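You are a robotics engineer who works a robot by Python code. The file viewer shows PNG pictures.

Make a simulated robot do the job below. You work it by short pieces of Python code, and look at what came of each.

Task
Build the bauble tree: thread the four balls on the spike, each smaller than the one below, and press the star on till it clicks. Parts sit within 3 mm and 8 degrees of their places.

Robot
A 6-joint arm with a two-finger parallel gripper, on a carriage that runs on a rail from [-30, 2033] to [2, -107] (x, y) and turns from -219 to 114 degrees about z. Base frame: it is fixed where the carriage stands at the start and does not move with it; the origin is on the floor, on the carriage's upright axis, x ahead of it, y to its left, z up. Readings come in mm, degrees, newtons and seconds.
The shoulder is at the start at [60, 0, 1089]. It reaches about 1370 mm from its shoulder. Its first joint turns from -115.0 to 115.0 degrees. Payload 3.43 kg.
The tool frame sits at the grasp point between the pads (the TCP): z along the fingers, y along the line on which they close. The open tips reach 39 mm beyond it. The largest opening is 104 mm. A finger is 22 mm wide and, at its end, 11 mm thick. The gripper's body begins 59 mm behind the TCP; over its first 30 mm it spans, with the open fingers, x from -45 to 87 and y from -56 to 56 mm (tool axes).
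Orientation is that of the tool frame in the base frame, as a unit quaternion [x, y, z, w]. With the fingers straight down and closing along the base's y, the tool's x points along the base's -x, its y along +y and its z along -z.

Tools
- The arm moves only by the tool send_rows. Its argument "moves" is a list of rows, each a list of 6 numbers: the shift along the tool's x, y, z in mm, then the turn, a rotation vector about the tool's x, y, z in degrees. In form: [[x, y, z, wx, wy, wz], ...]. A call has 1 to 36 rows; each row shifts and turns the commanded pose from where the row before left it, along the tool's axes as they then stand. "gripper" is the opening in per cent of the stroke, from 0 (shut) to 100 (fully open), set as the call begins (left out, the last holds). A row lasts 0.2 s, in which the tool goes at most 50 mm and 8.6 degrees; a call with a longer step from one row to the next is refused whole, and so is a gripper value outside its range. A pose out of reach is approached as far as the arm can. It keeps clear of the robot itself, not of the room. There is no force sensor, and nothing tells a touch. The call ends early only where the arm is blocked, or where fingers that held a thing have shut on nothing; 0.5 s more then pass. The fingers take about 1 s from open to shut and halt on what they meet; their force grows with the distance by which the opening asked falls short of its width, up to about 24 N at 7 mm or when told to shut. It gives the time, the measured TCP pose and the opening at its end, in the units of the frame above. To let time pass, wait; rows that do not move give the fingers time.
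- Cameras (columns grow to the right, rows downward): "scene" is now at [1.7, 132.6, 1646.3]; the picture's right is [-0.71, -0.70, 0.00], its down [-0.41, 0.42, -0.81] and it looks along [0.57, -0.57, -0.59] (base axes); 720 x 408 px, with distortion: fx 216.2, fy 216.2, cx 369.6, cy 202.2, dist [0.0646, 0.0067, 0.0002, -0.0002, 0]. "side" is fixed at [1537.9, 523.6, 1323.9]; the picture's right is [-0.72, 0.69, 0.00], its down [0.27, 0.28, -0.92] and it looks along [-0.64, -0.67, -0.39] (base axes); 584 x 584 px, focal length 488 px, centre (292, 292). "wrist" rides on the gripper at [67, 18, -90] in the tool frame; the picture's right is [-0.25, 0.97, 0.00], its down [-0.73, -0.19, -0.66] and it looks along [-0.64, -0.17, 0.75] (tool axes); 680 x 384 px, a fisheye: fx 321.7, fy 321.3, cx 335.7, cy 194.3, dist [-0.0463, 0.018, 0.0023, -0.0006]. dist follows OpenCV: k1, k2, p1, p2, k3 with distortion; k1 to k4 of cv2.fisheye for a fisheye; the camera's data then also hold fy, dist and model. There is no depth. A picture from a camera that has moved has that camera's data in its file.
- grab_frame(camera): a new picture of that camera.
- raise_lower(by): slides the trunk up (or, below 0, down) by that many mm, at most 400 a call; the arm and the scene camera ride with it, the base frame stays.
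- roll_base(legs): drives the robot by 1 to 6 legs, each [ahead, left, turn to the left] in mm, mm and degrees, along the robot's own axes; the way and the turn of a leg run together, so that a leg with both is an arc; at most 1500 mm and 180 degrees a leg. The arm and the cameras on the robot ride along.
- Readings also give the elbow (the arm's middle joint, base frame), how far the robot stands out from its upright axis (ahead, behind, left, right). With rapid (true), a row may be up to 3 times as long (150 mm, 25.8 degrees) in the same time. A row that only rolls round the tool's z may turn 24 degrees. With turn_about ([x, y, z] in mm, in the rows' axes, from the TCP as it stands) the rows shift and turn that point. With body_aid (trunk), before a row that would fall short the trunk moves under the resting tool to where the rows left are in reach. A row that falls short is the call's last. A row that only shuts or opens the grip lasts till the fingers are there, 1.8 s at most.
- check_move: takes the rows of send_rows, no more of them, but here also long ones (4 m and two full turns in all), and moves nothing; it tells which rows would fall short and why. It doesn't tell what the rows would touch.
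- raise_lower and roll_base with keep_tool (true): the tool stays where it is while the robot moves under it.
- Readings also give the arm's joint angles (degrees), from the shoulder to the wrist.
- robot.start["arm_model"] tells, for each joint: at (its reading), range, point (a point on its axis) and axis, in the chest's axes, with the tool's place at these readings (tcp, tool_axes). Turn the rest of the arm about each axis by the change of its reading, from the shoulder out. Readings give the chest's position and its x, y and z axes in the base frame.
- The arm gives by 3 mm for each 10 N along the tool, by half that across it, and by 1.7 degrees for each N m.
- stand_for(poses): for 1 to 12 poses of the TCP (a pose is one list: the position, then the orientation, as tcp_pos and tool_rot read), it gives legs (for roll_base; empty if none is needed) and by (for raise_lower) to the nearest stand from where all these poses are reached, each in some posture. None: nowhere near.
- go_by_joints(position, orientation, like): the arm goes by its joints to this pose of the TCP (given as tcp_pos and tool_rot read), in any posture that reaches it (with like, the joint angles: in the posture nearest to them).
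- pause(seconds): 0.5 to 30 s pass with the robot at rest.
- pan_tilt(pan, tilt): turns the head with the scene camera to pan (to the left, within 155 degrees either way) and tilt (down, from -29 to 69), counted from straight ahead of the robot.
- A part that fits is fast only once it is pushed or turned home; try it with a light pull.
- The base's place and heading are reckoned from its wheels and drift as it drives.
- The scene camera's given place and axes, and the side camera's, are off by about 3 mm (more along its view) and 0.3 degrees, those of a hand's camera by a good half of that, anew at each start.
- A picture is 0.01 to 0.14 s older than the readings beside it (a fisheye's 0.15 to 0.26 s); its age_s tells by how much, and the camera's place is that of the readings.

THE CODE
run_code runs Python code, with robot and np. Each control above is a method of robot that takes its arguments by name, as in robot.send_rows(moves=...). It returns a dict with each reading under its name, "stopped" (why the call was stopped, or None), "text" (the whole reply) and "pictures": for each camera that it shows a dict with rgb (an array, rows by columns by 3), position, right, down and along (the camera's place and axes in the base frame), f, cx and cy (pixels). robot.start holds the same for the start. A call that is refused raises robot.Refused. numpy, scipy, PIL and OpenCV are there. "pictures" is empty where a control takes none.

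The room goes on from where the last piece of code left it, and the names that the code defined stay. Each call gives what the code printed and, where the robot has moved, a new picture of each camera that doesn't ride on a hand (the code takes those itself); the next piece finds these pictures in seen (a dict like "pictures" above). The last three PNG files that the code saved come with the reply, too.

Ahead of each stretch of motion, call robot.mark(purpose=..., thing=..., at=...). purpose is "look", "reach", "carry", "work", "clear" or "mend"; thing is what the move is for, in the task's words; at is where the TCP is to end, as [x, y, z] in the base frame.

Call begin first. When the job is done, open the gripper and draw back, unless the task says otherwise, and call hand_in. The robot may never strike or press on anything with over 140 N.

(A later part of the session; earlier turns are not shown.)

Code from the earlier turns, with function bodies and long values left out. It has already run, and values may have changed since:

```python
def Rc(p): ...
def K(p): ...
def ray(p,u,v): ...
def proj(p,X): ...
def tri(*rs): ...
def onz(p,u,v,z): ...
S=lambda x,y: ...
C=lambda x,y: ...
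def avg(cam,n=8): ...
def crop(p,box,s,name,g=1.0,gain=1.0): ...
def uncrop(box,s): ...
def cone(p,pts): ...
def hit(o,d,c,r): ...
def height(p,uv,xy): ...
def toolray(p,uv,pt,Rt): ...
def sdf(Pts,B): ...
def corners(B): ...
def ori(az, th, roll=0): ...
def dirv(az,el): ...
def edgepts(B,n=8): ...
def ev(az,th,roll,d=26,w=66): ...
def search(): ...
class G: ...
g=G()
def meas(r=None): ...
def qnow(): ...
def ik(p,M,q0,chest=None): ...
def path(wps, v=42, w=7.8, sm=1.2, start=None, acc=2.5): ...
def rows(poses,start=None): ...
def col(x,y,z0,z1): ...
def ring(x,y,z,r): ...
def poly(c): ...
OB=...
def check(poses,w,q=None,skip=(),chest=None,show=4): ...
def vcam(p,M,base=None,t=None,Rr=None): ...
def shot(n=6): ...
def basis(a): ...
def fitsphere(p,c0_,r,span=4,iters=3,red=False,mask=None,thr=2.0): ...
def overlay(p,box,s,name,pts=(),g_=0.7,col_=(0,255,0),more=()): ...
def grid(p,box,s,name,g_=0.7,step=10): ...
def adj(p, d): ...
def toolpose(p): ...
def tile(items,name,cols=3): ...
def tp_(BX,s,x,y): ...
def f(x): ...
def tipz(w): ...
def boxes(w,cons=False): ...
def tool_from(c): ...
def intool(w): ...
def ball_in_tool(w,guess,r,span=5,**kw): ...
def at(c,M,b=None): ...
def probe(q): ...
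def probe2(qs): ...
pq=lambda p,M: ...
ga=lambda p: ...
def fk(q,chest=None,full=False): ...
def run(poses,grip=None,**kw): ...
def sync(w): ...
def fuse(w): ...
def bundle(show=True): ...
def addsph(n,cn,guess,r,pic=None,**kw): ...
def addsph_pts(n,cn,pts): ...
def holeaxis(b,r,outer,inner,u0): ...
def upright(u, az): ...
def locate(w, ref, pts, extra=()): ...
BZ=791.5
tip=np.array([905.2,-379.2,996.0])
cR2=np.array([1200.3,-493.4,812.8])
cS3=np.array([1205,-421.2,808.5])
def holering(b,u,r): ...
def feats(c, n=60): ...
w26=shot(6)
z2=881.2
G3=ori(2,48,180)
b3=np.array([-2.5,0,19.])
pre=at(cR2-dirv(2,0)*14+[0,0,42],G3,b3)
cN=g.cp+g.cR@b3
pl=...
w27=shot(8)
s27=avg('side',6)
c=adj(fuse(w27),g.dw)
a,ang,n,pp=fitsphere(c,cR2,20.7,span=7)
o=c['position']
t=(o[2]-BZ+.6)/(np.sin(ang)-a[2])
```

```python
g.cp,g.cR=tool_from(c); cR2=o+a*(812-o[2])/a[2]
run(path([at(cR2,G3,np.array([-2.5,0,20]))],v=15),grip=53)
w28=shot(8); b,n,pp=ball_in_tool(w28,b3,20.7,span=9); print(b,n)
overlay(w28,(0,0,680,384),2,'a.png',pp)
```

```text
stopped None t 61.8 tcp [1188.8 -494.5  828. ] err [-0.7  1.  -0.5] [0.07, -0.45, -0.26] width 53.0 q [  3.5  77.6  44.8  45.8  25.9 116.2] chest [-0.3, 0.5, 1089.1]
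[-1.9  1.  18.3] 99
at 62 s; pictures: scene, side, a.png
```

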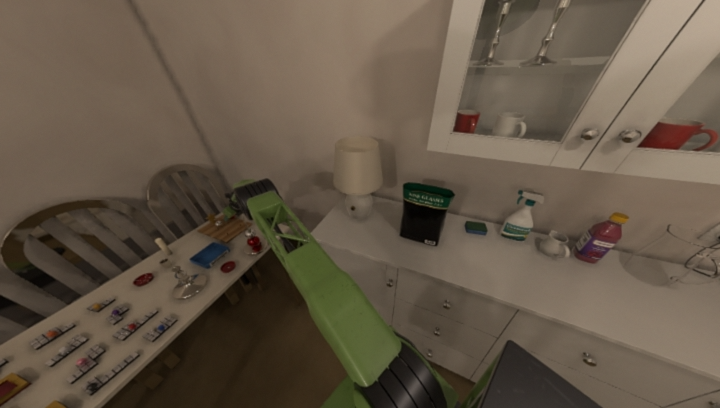

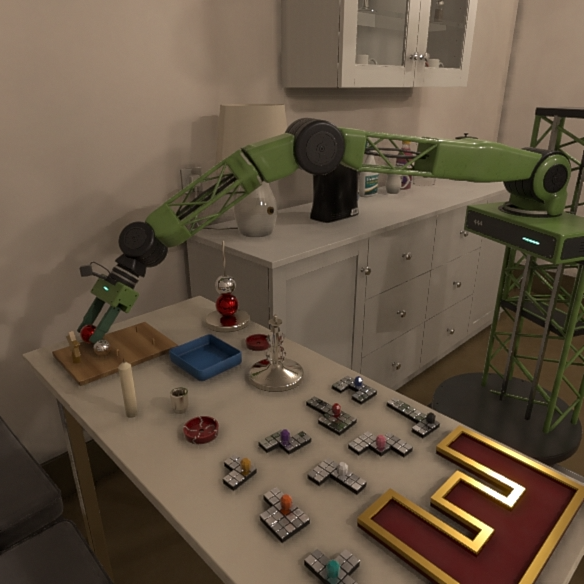

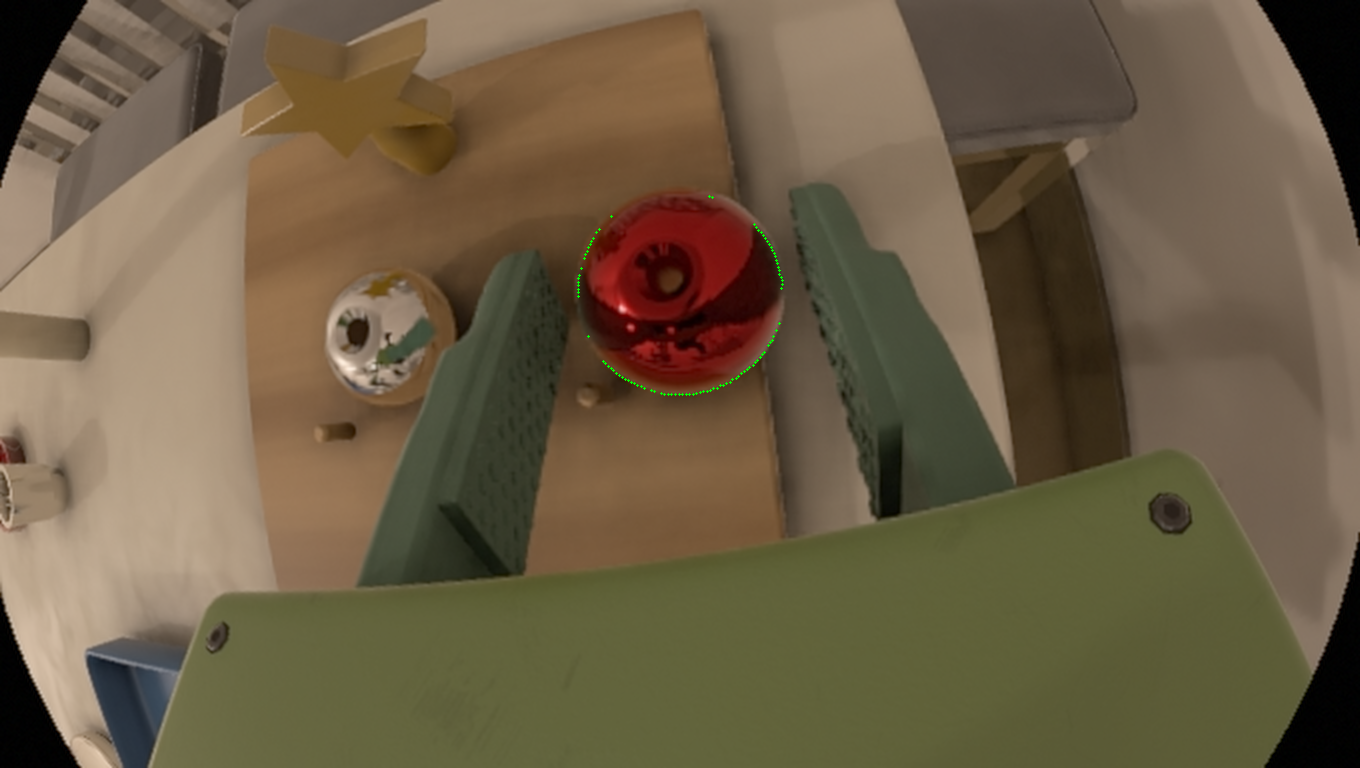

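```python
run([(g.cp,g.cR)],grip=36.5)
w29=shot(8); r3=g.r['width']/2+.1; bt,n,pp=ball_in_tool(w29,b,r3,span=6); print(bt,n)
u=toolpose(fuse(w29))[1].T@[0,0,1.]
overlay(w29,(275,85,400,210),8,'a.png',pp,more=[(proj(g.ct,holering(bt,u,r3)),(255,255,0))])
```

```text
stopped None t 62.8 tcp [1188.8 -494.5  827.9] err [-0.7  1.  -0.6] [0.07, -0.45, -0.26] width 42.1 q [  3.5  77.6  44.8  45.9  25.8 116.1] chest [-0.2, 0.4, 1089.1]
[-1.8 -0.2 18.8] 115
at 63 s; pictures: scene, side, a.png
```

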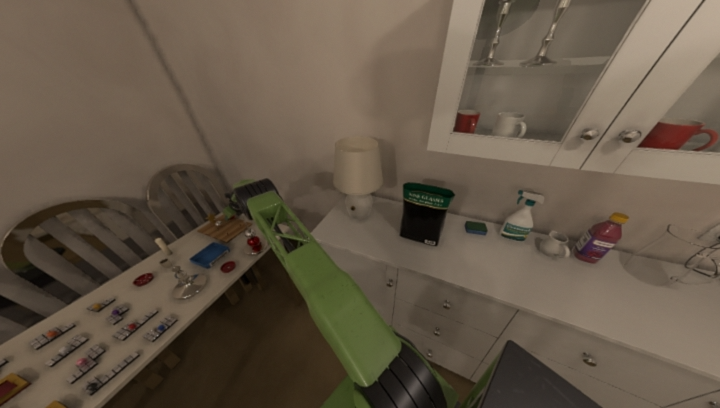

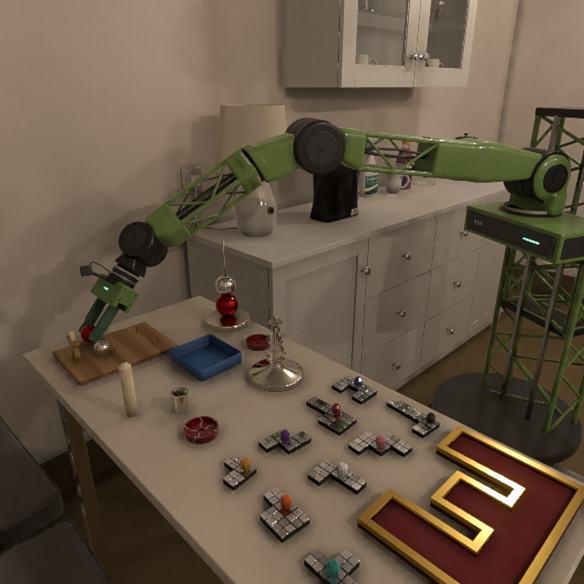

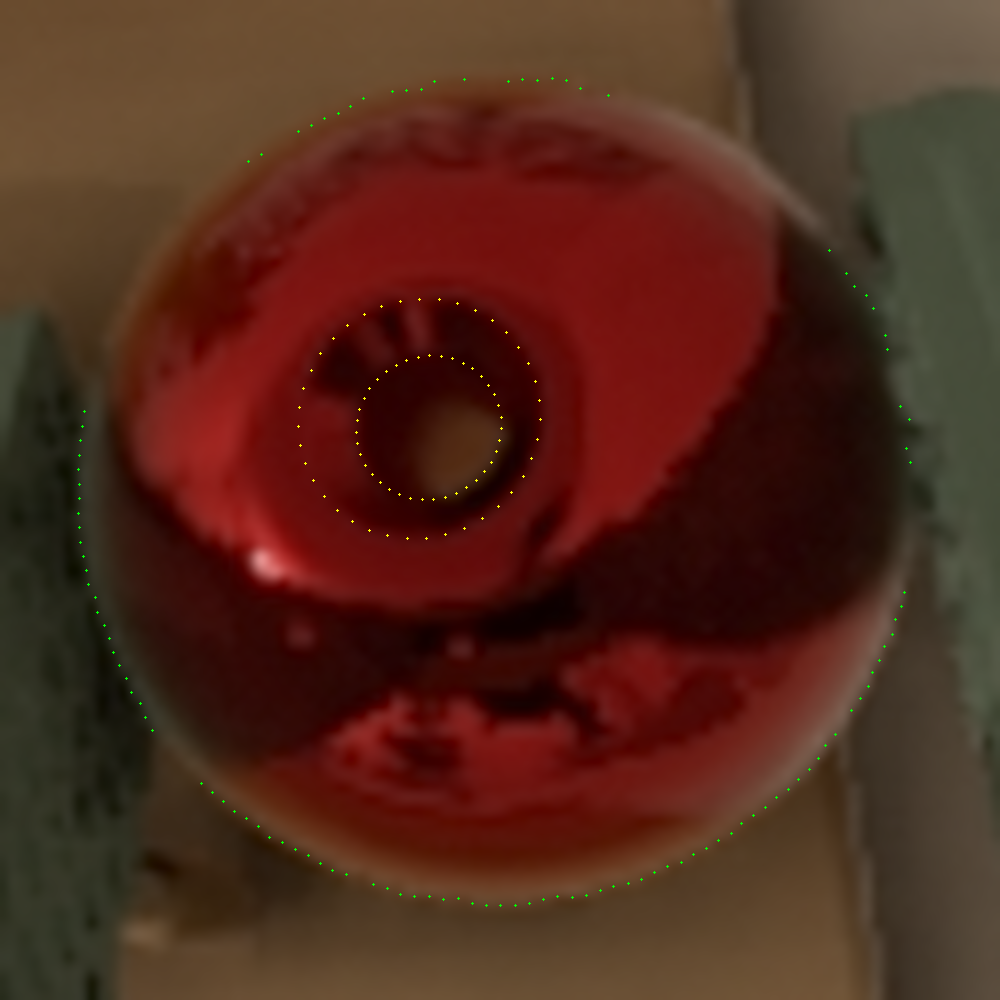

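```python
r3=21.05; tip[:2]=[904.6,-379.6]; z3=z2+24.1+20.35
sync(w29); cN=g.cp+g.cR@bt; T3=upright(u,4)
cA=tip+[0,0,r3+9]+dirv(-6,0)*30
pl=path([at(cN+[0,0,70],g.cR),at([1130,-465,975],g.cR),at(cA+[50,-15,8],T3),at(cA,T3)],v=40,w=7,sm=1.4,acc=4)
print(np.array([(p+M@bt-cN) for p,M in pl[:4]]))
check(pl,42,skip=('R2',),show=3)
robot.mark(purpose='carry',thing='third ball',at=[float(x) for x in at([*tip[:2],z3],T3)[0]])
run(pl)
w30=shot(8); s30=avg('side',10); print(toolpose(w30)[0]-g.cp)
b,n,pp=ball_in_tool(w30,bt,r3); print(b,bt,n)
c=adj(fuse(w30),g.dw); SP=col(*tip[:2],905,tip[2])
overlay(w30,(255,80,425,280),6,'a.png',pp,more=[(proj(g.ct,holering(b,u,r3)),(255,255,0)),(proj(c,SP),(0,0,255))])
crop(s30,(170,190,290,340),6,'b.png',0.7)
v=proj(c,tip).astype(int); bx=tuple(map(int,(v[0]-22,v[1]-22,v[0]+38,v[1]+33))); print(bx); crop(w30,bx,16,'c.png',0.8,gain=1.2)
```

```text
[[-0.   0.   4.7]
 [-0.2  0.1 18.7]
 [-1.4  0.6 41.7]
 [-8.2  3.3 72. ]]
0 [1188.9 -494.   832.2] [  3.4  77.3  44.8  45.3  26.  116.7] 
3 [1180.7 -490.7  899.4] [  3.5  72.2  48.9  44.   26.7 118.2] 
6 [1117.  -464.4  984.3] [  3.7  61.   66.2  54.1  23.  106.8] 
9 [1024.2 -422.2 1028.4] [ 4.1 51.2 84.8 74.5 20.2 83.7] 
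12 [ 940.8 -389.2 1043.3] [ 4.7 45.  98.5 94.3 20.3 61.6] 
14 [ 923.1 -383.7 1041.2] [  4.9  44.1 101.2  99.   20.7  56.4] 
n 15 max joint step 8.2 {'spike': (33, 0, 'arm'), 'S3': (23, 0, 'hand'), 'star': (21, 1, 'hand'), 'board': (16, 0, 'hand'), 'pins': (9, 0, 'hand'), 'table': (25, 0)}
stopped None t 66.2 tcp [ 922.  -385.1 1039.8] err [-1.1 -1.4 -1.4] [-0.2, -0.08, 0.27] width 42.1 q [  5.   44.1 101.5  99.4  20.8  55.6] chest [-0.3, 0.4, 1089.1]
[-1.4 -0.3  0. ]
[-1.6 -0.3 19.1] [-1.8 -0.2 18.8] 124
(323, 190, 383, 245)
at 66 s; pictures: scene, side, a.png, b.png, c.png
```

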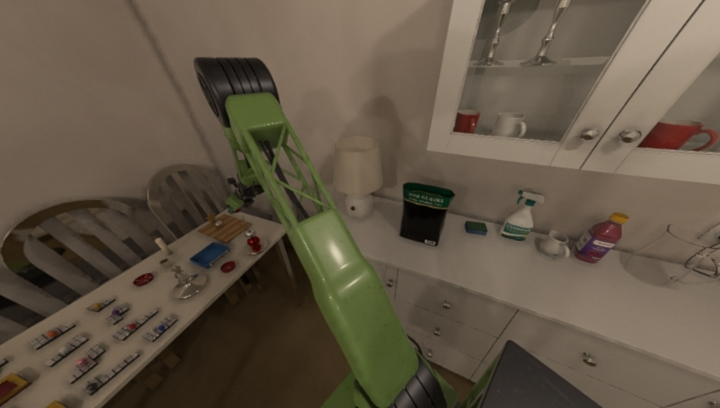

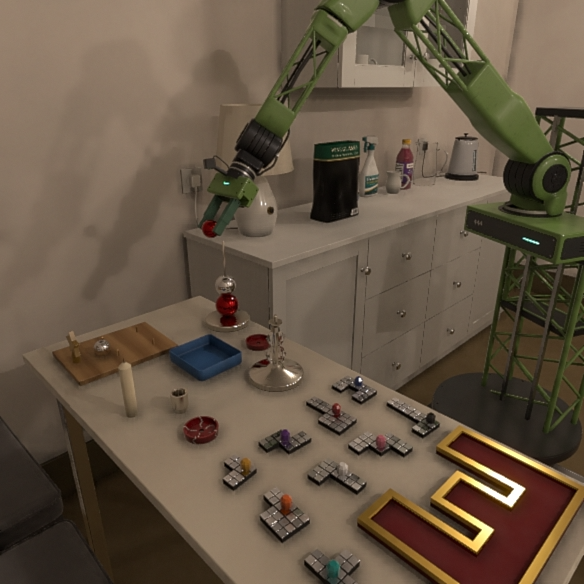

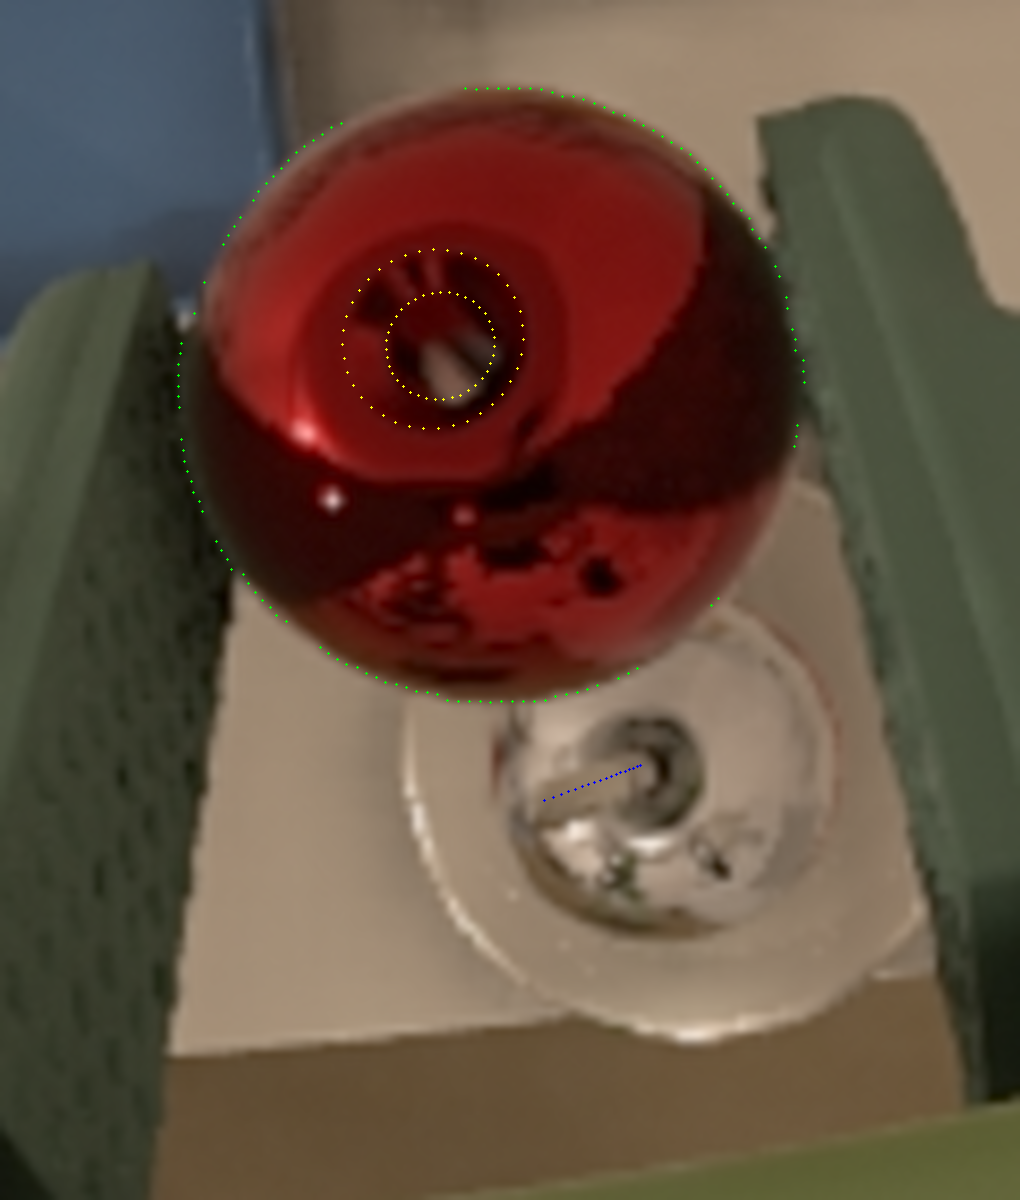

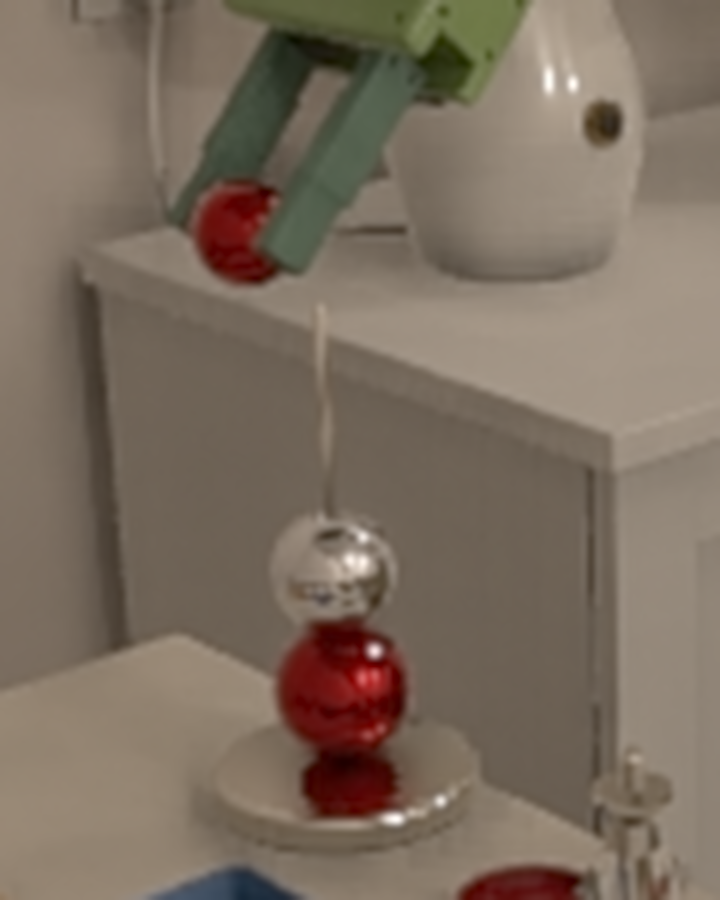

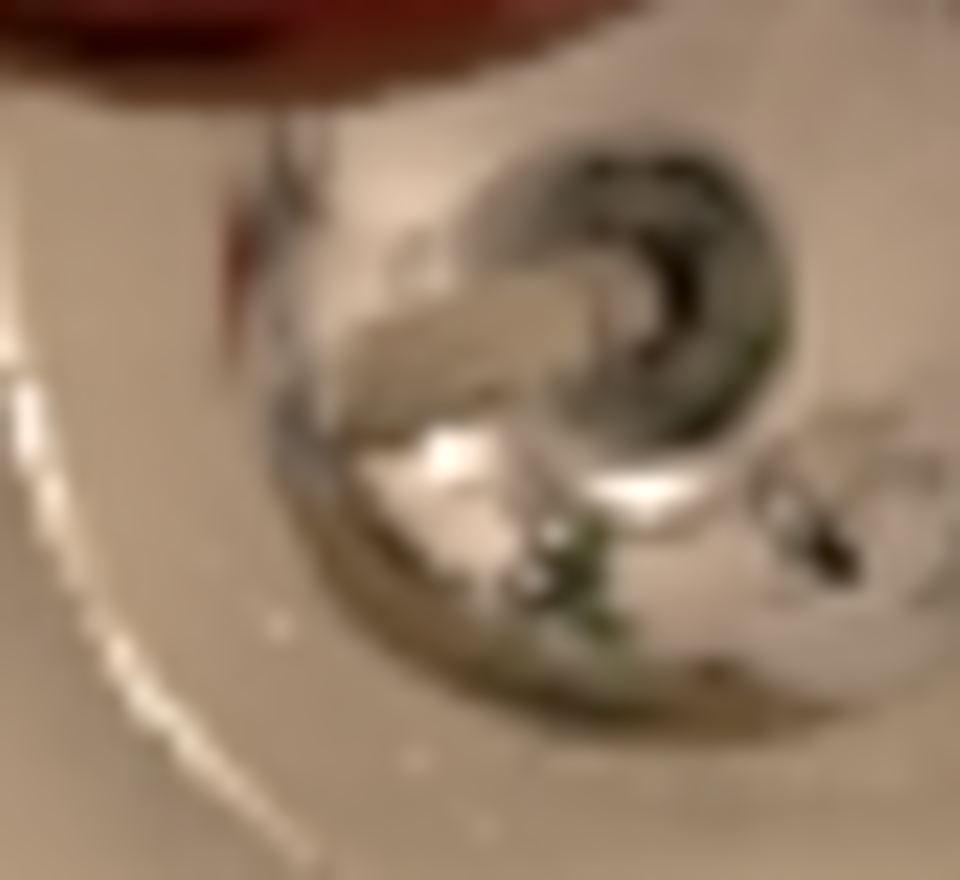

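```python
bt=(bt+b)/2; c30=c
tp3=onz(c30,*uncrop(bx,16)(352,384),996); print(tp3)
FP=feats(c30); print(len(FP))
g.cp,g.cR=tool_from(c30)
run(path([at(tp3+[3,-0.5,r3+5],T3),at(tp3+[0,0,r3+2],T3)],v=11))
w31=shot(6); s31=avg('side',8)
c31=locate(w31,c30,FP); p,M=tool_from(c31); print('ball-tip',p+M@bt-tp3,(M@u).round(3).tolist())
overlay(w31,(255,80,425,280),5,'a.png',proj(c31,col(*tp3[:2],905,996)),more=[(proj(g.ct,bt-np.arange(21,120,5)[:,None]*u),(255,255,0)),(proj(c31,ring(*tp3[:2],793,54)),(0,0,255))])
overlay(s31,(195,205,255,265),12,'b.png',proj(g.cs['s'],col(*tip[:2],900,1060)))
```

```text
[ 904.4 -379.2  996. ]
60
stopped None t 67.8 tcp [ 892.6 -380.6 1035.2] err [-0.3 -0.4  1. ] [-0.2, -0.08, 0.27] width 42.1 q [  5.7  43.1 105.4 106.   21.8  47.9] chest [-0.3, 0.5, 1089.1]
locate 60 [-0.25, 0.43, -0.02, -0.05, 0.04, -0.04] rms px 0.49
ball-tip [ 0.   0.1 24.2] [0.001, 0.004, 1.0]
at 68 s; pictures: scene, side, a.png, b.png
```

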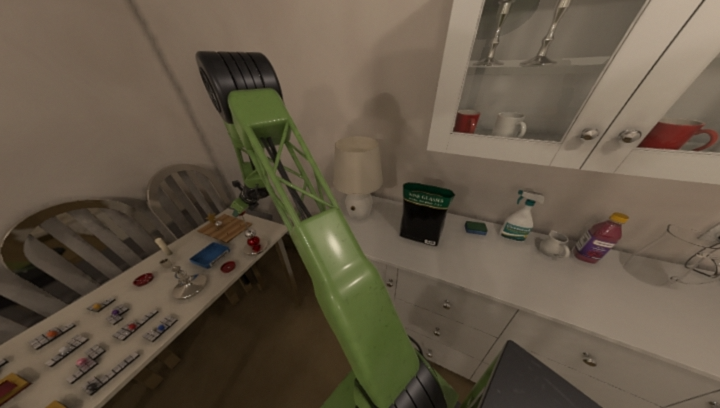

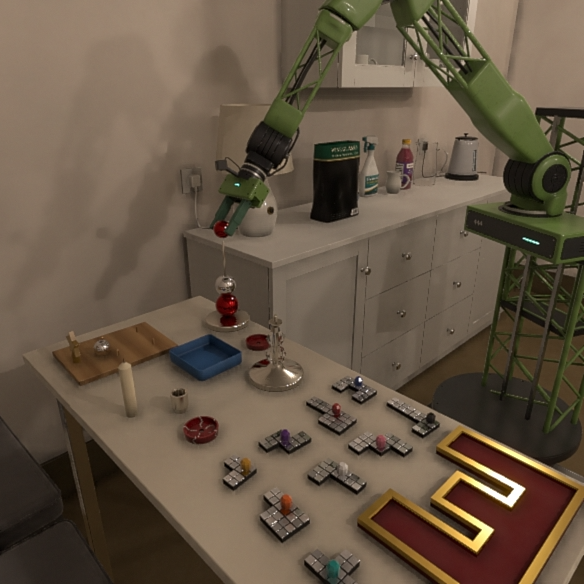

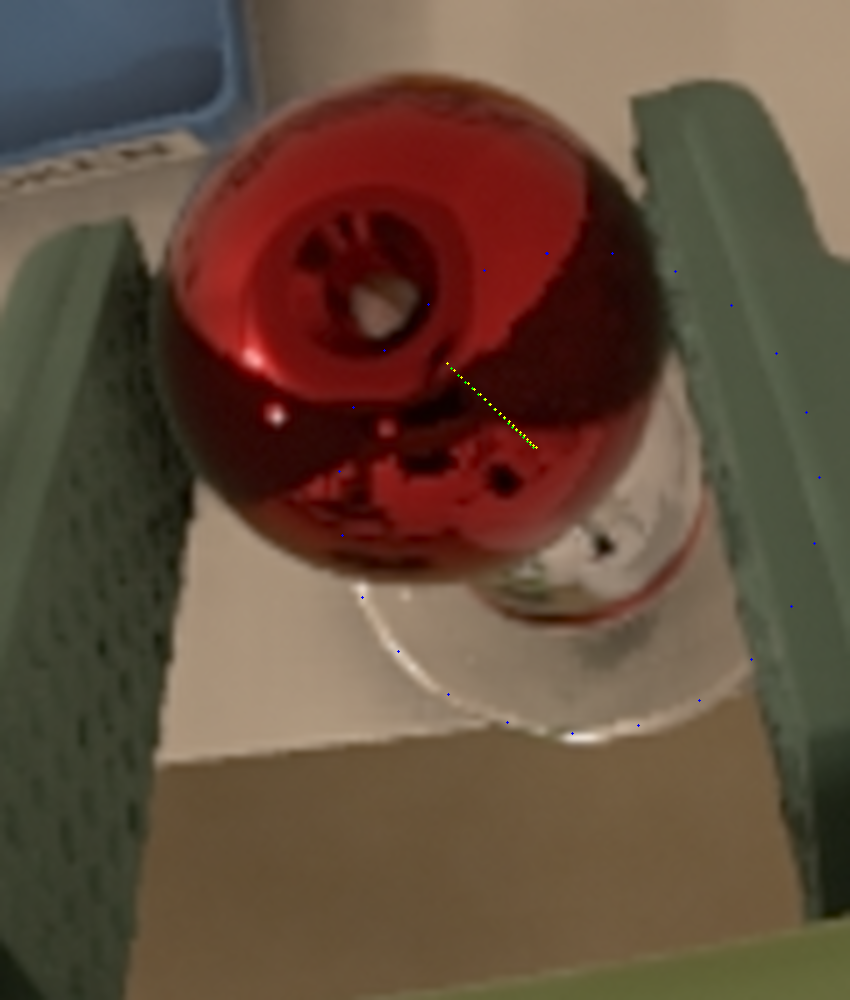

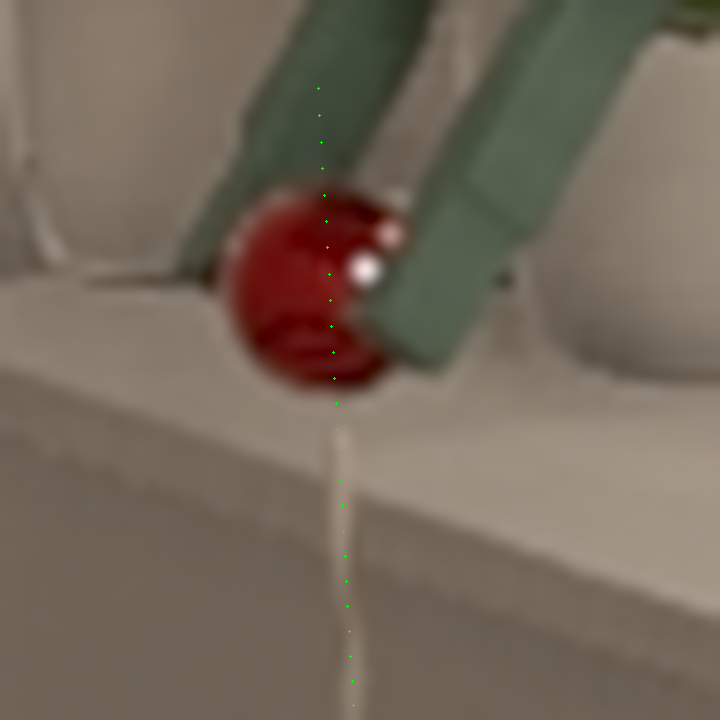

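```python
g.cp,g.cR=p,M
robot.mark(purpose='work',thing='third ball (thread it on the spike)',at=[float(x) for x in at([*tip[:2],z3],T3)[0]])
run(path([(g.cp+[0.3,0,-22],g.cR)],v=6))
w32=shot(6); s32=avg('side',6)
c32=locate(w32,c31,FP); p,M=tool_from(c32); print('ball-tip',p+M@bt-tp3,(M@u).round(3).tolist(),ball_in_tool(w32,bt,r3)[0],bt)
overlay(w32,(255,80,425,280),5,'a.png',more=[(proj(g.ct,holering(bt,u,r3)),(255,255,0)),(proj(c32,ring(*tp3[:2],793,54)),(0,0,255))])
overlay(s32,(195,205,255,265),12,'b.png',proj(g.cs['s'],col(*tip[:2],900,1060)))
```

```text
stopped None t 69.7 tcp [ 893.  -380.5 1013.3] err [-0.2 -0.3 -0. ] [-0.01, -0.02, -0.25] width 42.1 q [  5.6  44.5 105.7 110.2  22.2  43.5] chest [-0.3, 0.4, 1089.1]
locate 60 [-0.19, 0.98, -0.48, -0.02, -0.03, -0.16] rms px 0.14
ball-tip [-0.2  0.5  2.6] [0.001, 0.004, 1.0] [-1.7 -0.3 19.1] [-1.7 -0.2 19. ]
at 70 s; pictures: scene, side, a.png, b.png
```

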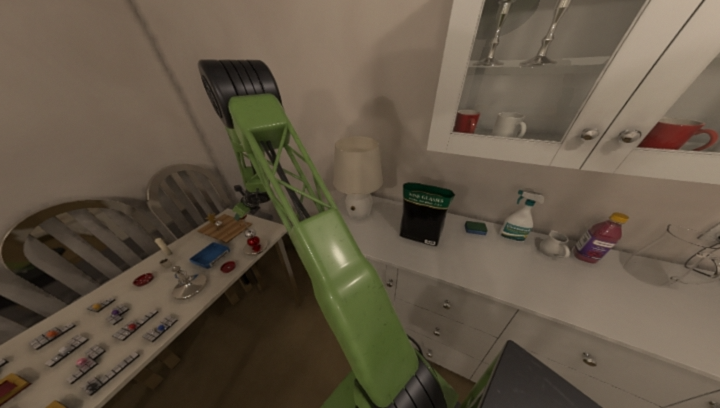

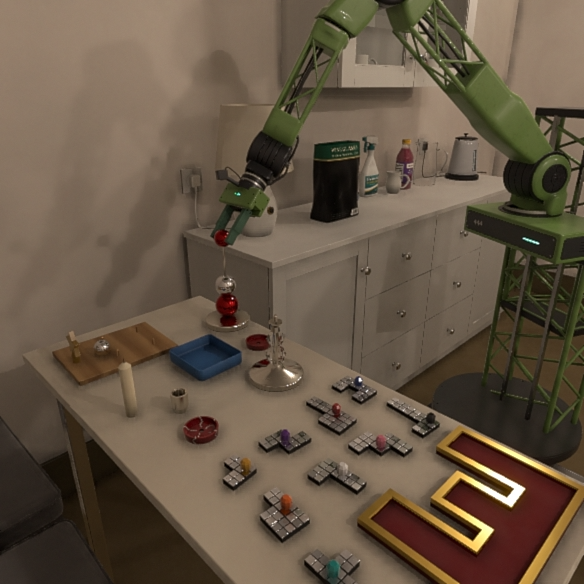

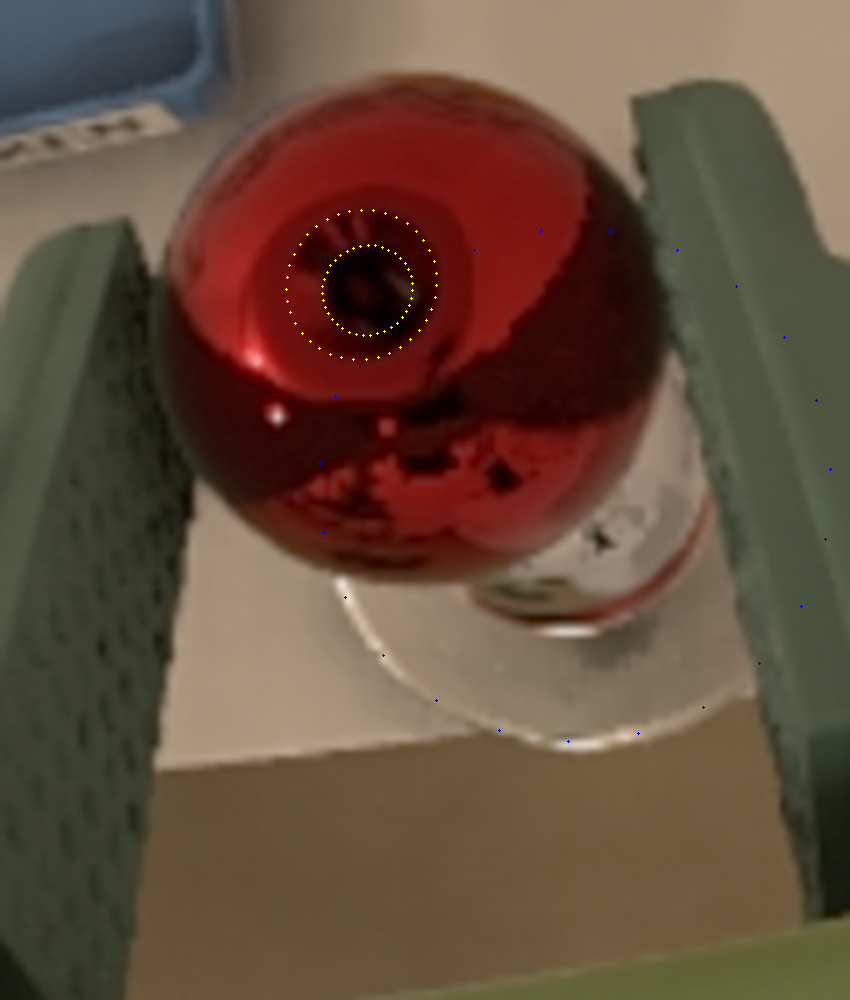

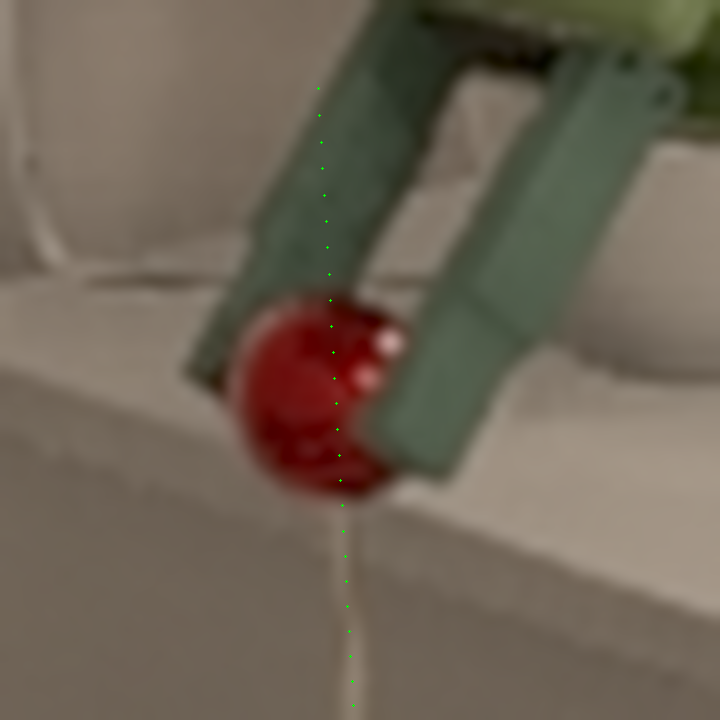

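```python
g.cp,g.cR=p,M; dz=z3+0.2-(p+M@bt)[2]; print(dz)
pl=path([(g.cp+[0,-0.2,dz],g.cR)],v=13,acc=3)
check(pl,42,skip=('R2',),show=0)
run(pl)
w33=shot(4); e=(toolpose(fuse(w33))[0]-g.cp); print(e); assert abs(e[2])<5
robot.mark(purpose='clear',thing='third ball',at=[float(x) for x in g.cp])
run([(g.cp,g.cR)],grip=56)
w34=shot(6); s34=avg('side',8)
b,n,pp=ball_in_tool(w34,bt,r3,span=6); a_,M=toolpose(fuse(w34)); print(b,n,a_+M@b)
overlay(w34,(0,0,680,384),2,'a.png',pp)
crop(s34,(175,215,315,345),7,'b.png',0.7)
OB['R2']=(np.array([[*tip[:2],z3]]),21); OB['pins']=(np.r_[OB['pins'][0],col(1200.5,-494,792,805)],2.5)
for th in (52,55,58):
    for az in (0,5):
        print(th,az,end=' '); check([at(cS3,ori(az,th,180),np.array([-2,0,19.]))],46,q=np.array([5,70,50,70,25,100.]),show=0,skip=('S3',))
        M=ori(az,th,180); print('  tips over board',((corners(boxes(46))-[-2,0,19])@M.T)[:,2].min()+16.5)
```

```text
-72.72458576303825
8 [ 892.7 -379.9  941. ] [  5.7  49.6 106.4 122.   24.8  30.5] 
n 9 max joint step 2.3 {'spike': (18, 0, 'hand'), 'S1': (13, 8, 'hand'), 'B': (58, 8, 'hand')}
stopped None t 71.7 tcp [ 893.4 -380.1  941.5] err [ 0.7 -0.2  0.5] [0.12, -0.15, 0.11] width 42.1 q [  5.6  49.6 106.5 122.3  24.9  30.3] chest [-0.3, 0.4, 1089.1]
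[ 1.1 -0.1 -0.3]
stopped None t 72.5 tcp [ 894.1 -377.9  940.3] err [ 1.4  2.  -0.7] [0.42, -0.1, -0.02] width 55.4 q [  5.5  49.7 106.4 121.9  24.9  31. ] chest [-0.2, 0.4, 1089.1]
[-4.8  2.1 20.7] 120 [ 904.3 -379.1  921.8]
52 0 0 [1194.9 -421.2  824.7] [ -0.7  75.4  49.4  35.3  23.1 129.6] 
n 1 max joint step 34.7 {'spike': (24, 0, 'arm'), 'star': (14, 0, 'hand'), 'board': (39, 0, 'hand'), 'pins': (7, 0, 'hand'), 'table': (16, 0)}
  tips over board 3.5170731650071847
52 5 0 [1194.9 -422.1  824.7] [ -0.1  76.   47.8  38.8  26.7 122.3] 
n 1 max joint step 31.2 {'spike': (23, 0, 'arm'), 'star': (12, 0, 'hand'), 'board': (39, 0, 'hand'), 'pins': (5, 0, 'hand'), 'table': (16, 0)}
  tips over board 3.5170731650071865
55 0 0 [1195.7 -421.2  825.2] [ -0.9  76.   46.7  27.6  26.9 137.2] 
n 1 max joint step 42.4 {'spike': (31, 0, 'arm'), 'star': (15, 0, 'hand'), 'board': (39, 0, 'hand'), 'pins': (8, 0, 'hand'), 'table': (16, 0)}
  tips over board 3.6017401665753415
55 5 0 [1195.8 -422.   825.2] [ -0.3  76.6  45.1  31.3  30.  129.6] 
n 1 max joint step 38.7 {'spike': (29, 0, 'arm'), 'star': (13, 0, 'hand'), 'board': (39, 0, 'hand'), 'pins': (6, 0, 'hand'), 'table': (16, 0)}
  tips over board 3.6017401665753397
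58 0 0 [1196.6 -421.2  825.7] [ -1.1  76.8  43.6  21.8  31.1 142.9] 
n 1 max joint step 48.2 {'spike': (36, 0, 'arm'), 'star': (15, 0, 'hand'), 'board': (39, 0, 'hand'), 'pins': (8, 0, 'hand'), 'table': (16, 0)}
  tips over board 3.7217604017998642
58 5 0 [1196.7 -421.9  825.7] [ -0.5  77.4  42.1  25.3  33.9 135.5] 
n 1 max joint step 44.7 {'spike': (34, 0, 'arm'), 'star': (13, 0, 'hand'), 'board': (39, 0, 'hand'), 'pins': (6, 0, 'hand'), 'table': (16, 0)}
  tips over board 3.7217604017998607
at 73 s; pictures: scene, side, a.png, b.png
```

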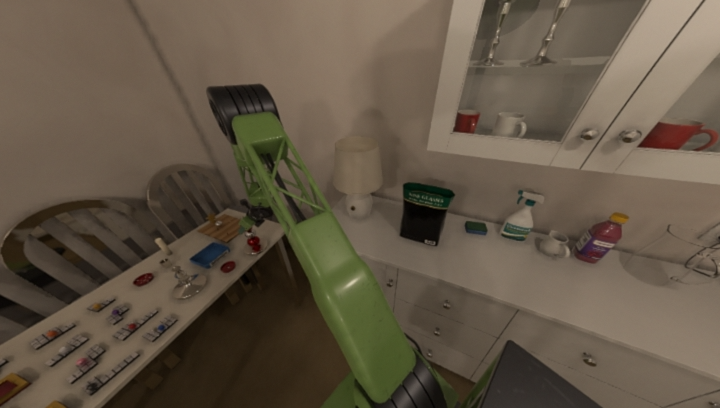

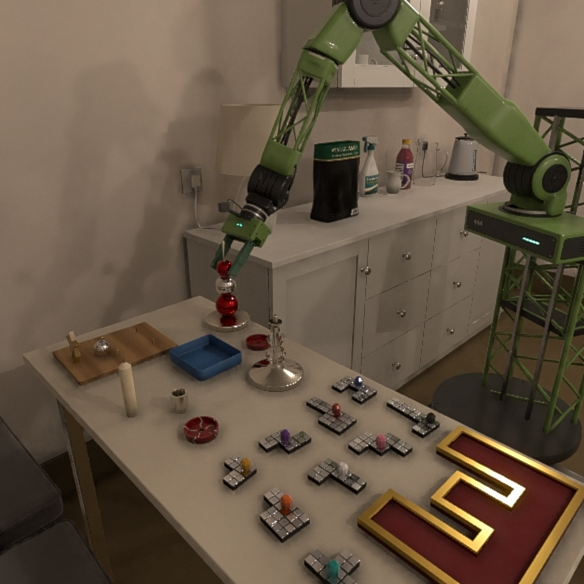

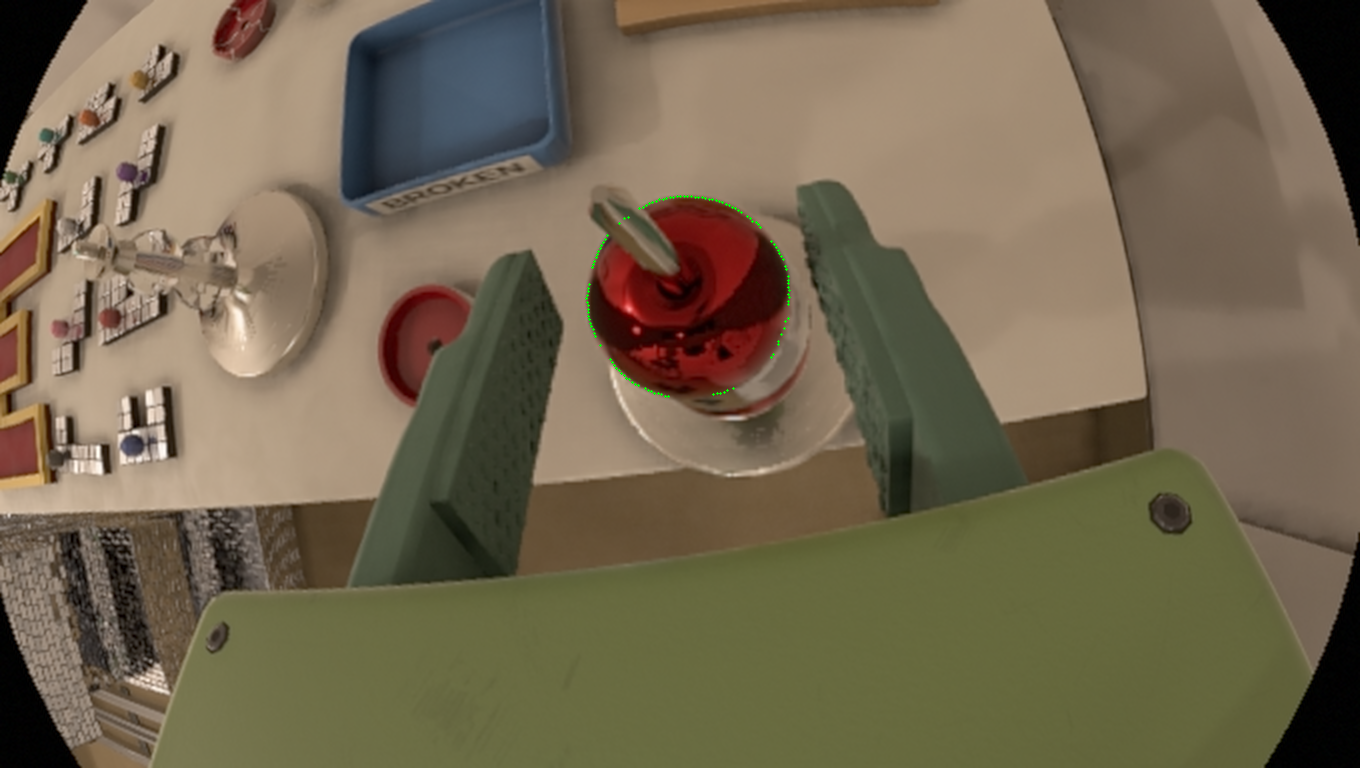

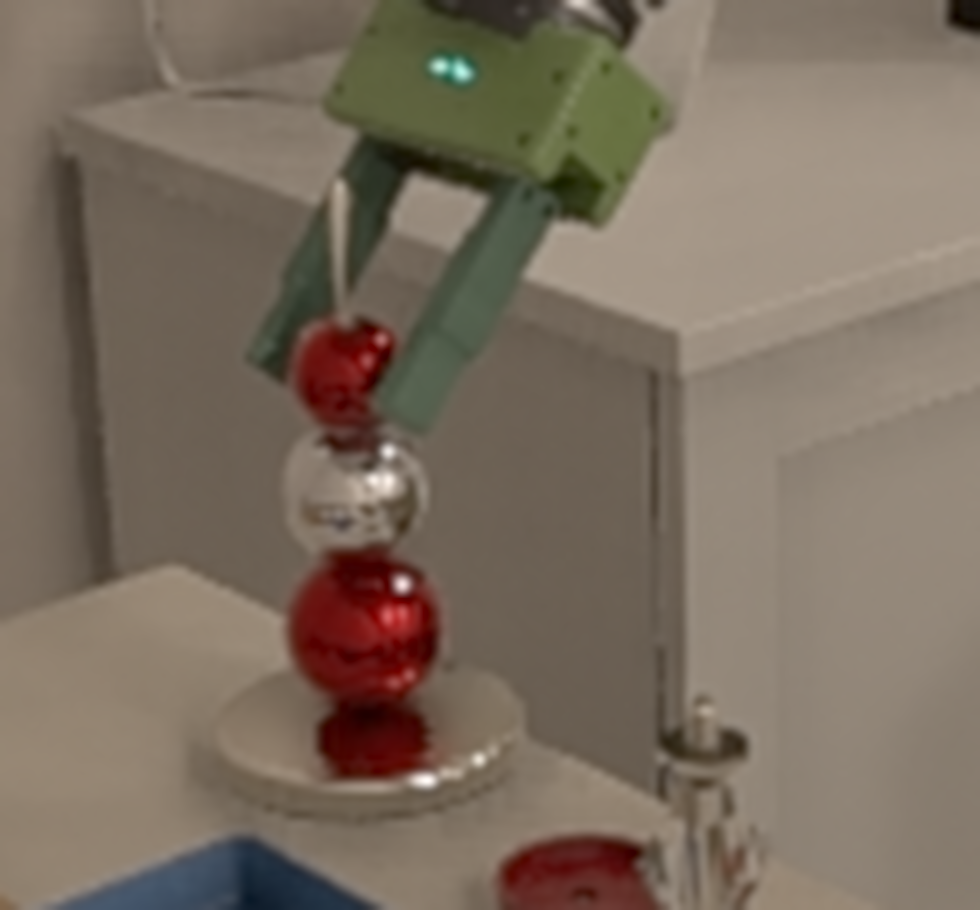

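```python
sync(w34); G4=ori(2,53,180); b4=np.array([-2.5,0,20.])
pre=at(cS3-dirv(2,0)*10+[0,0,40],G4,b4); cN=g.cp+g.cR@b4
pl=path([at(cN+[-3,-1,60],g.cR,b4),at([910,-380,1035],ori(4,49,180),b4),at([1020,-395,1010],ori(4,52,180),b4),at([1175,-420,915],G4,b4),pre],v=42,w=7,sm=1.5)
q=check(pl,55,show=3)
robot.mark(purpose='reach',thing='smallest ball',at=[float(x) for x in at(cS3,G4,b4)[0]])
run(pl)
w35=shot(8); s35=avg('side',8); print(toolpose(w35)[0]-g.cp)
c=adj(fuse(w35),g.dw); a,ang,n,pp=fitsphere(c,cS3,17.3,span=7); o=c['position']; t=(o[2]-BZ+.8)/(np.sin(ang)-a[2]); print(n,o+a*t,t*np.sin(ang))
overlay(w35,(0,0,680,384),2,'a.png',pp,more=[(proj(c,OB['pins'][0]),(0,0,255))])
crop(s35,(60,150,320,380),4,'b.png',0.7)
```

```text
0 [ 893.5 -377.9  948.6] [  5.6  49.1 106.4 120.6  24.6  32.4] 
3 [ 910.6 -382.2 1037.5] [  5.1  43.7 102.4  97.2  20.1  57.6] 
6 [1020.  -397.5 1018.3] [ 2.5 51.  85.3 62.6 19.4 95.6] 
9 [1126.1 -414.2  955.4] [  0.6  61.9  66.1  41.8  22.9 119.8] 
12 [1182.4 -421.7  873.9] [ -0.2  71.5  52.4  34.6  25.6 128.5] 
13 [1185.  -421.9  866. ] [ -0.3  72.3  51.6  34.4  25.6 128.7] 
n 14 max joint step 13.5 {'spike': (23, 0, 'hand'), 'S1': (20, 0, 'hand'), 'R2': (4, 0, 'hand'), 'S3': (23, 13, 'hand'), 'star': (20, 13, 'hand'), 'board': (57, 13, 'hand'), 'pins': (29, 13, 'hand'), 'table': (56, 13)}
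stopped None t 75.7 tcp [1185.8 -425.7  867.8] err [ 0.8 -3.8  1.8] [-0.26, 0.16, -0.15] width 55.4 q [ -0.2  72.4  51.1  33.4  25.8 129.6] chest [-0.2, 0.4, 1089.1]
[ 1.9 -2.8  1.5]
96 [1207.3 -421.4  805. ] 14.324211928362095
at 76 s; pictures: scene, side, a.png, b.png
```

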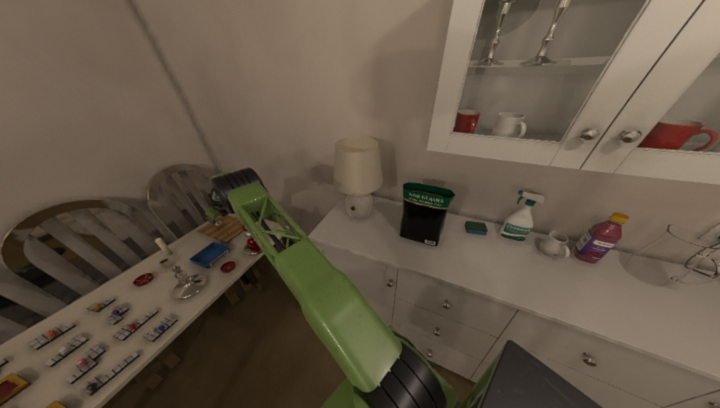

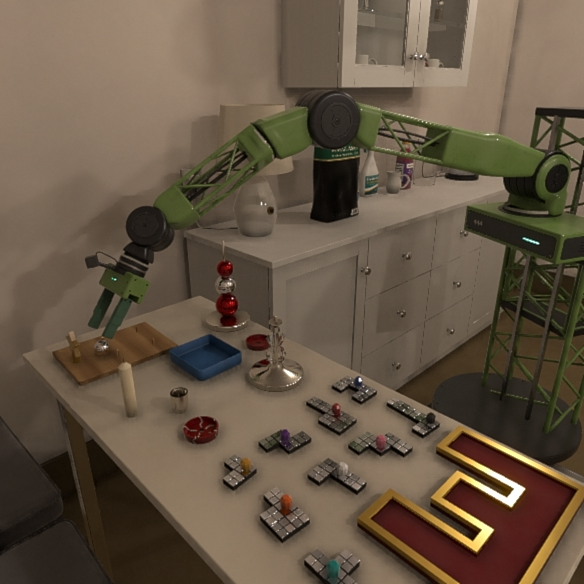

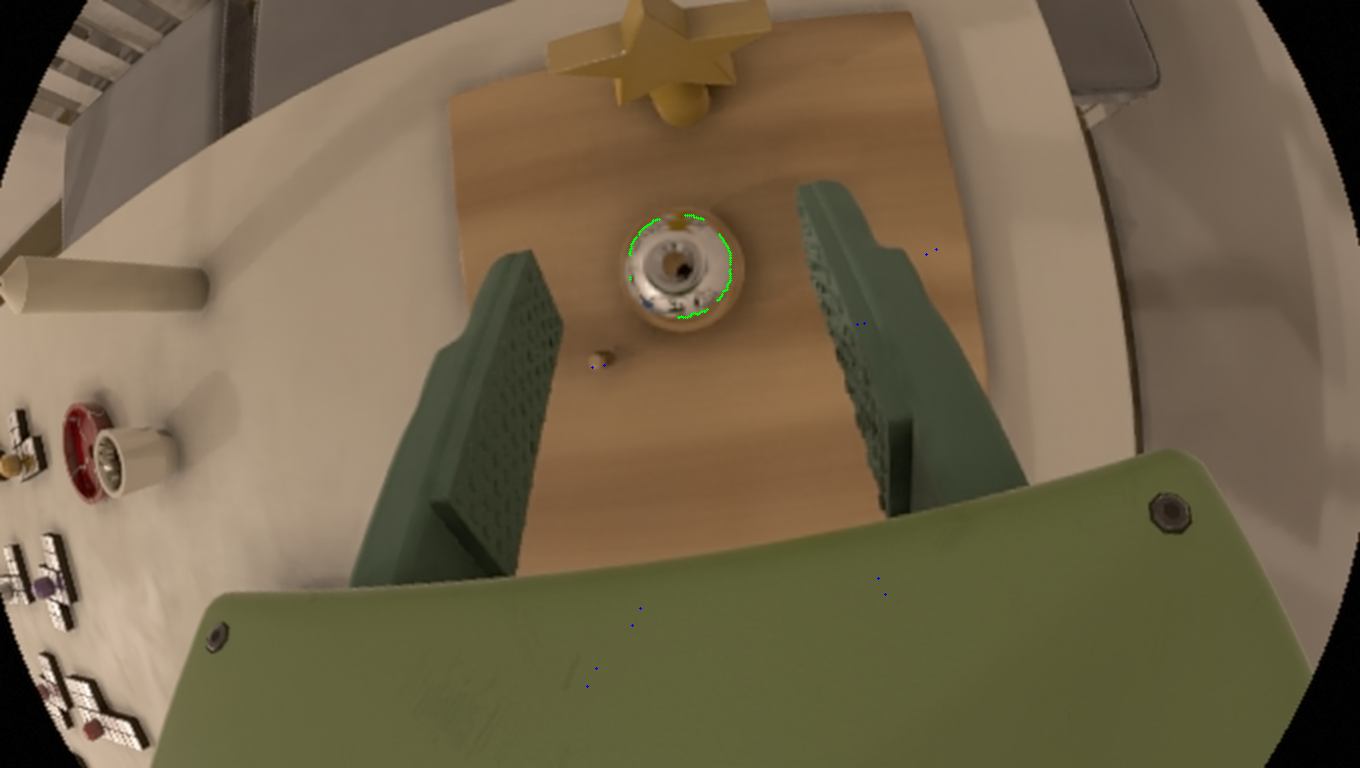

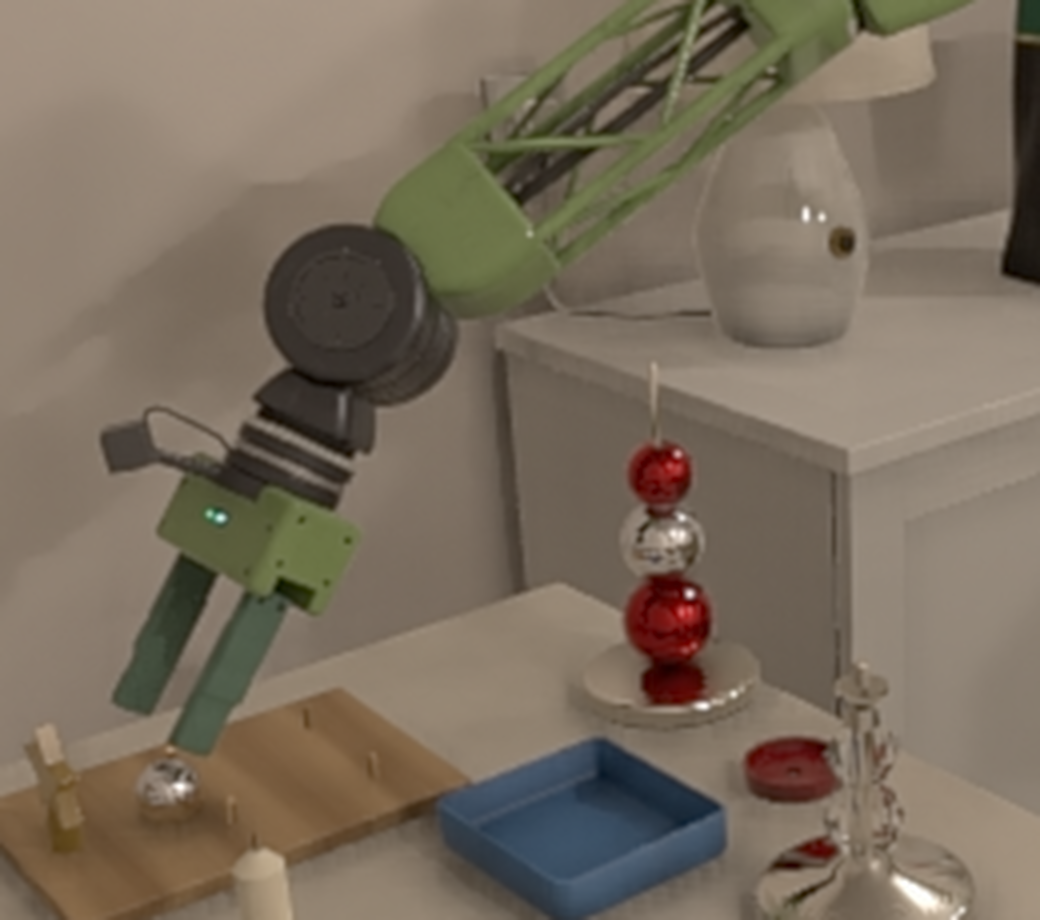

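```python
U2=uncrop((0,0),2)
a,ang,sd=cone(c,[U2(*q) for q in [(682,206),(745,270),(683,333),(619,270)]]); t=(o[2]-BZ+.8)/(np.sin(ang)-a[2]); print(o+a*t,t*np.sin(ang), onz(c,*U2(677,266),823))
g.cp,g.cR=tool_from(c); cS3=o+a*t
run(path([at(cS3,G4,np.array([-2.5,0,20.5]))],v=14),grip=46)
w36=shot(8)
overlay(w36,(275,85,400,210),8,'a.png',proj(g.ct,holering(b4,G4.T@[0,0,1.],17.4)))
crop(w36,(0,0,680,384),2,'b.png',0.7)
```

```text
[1205.7 -422.4  808. ] 17.2787774162719 [1205. -423.  823.]
stopped None t 77.3 tcp [1194.2 -422.6  823.6] err [-1.2  0.1 -2.3] [0.1, 0.17, -0.15] width 45.5 q [ -0.5  75.9  47.9  33.8  25.8 129.7] chest [0.0, 0.4, 1089.1]
at 77 s; pictures: scene, side, a.png, b.png
```

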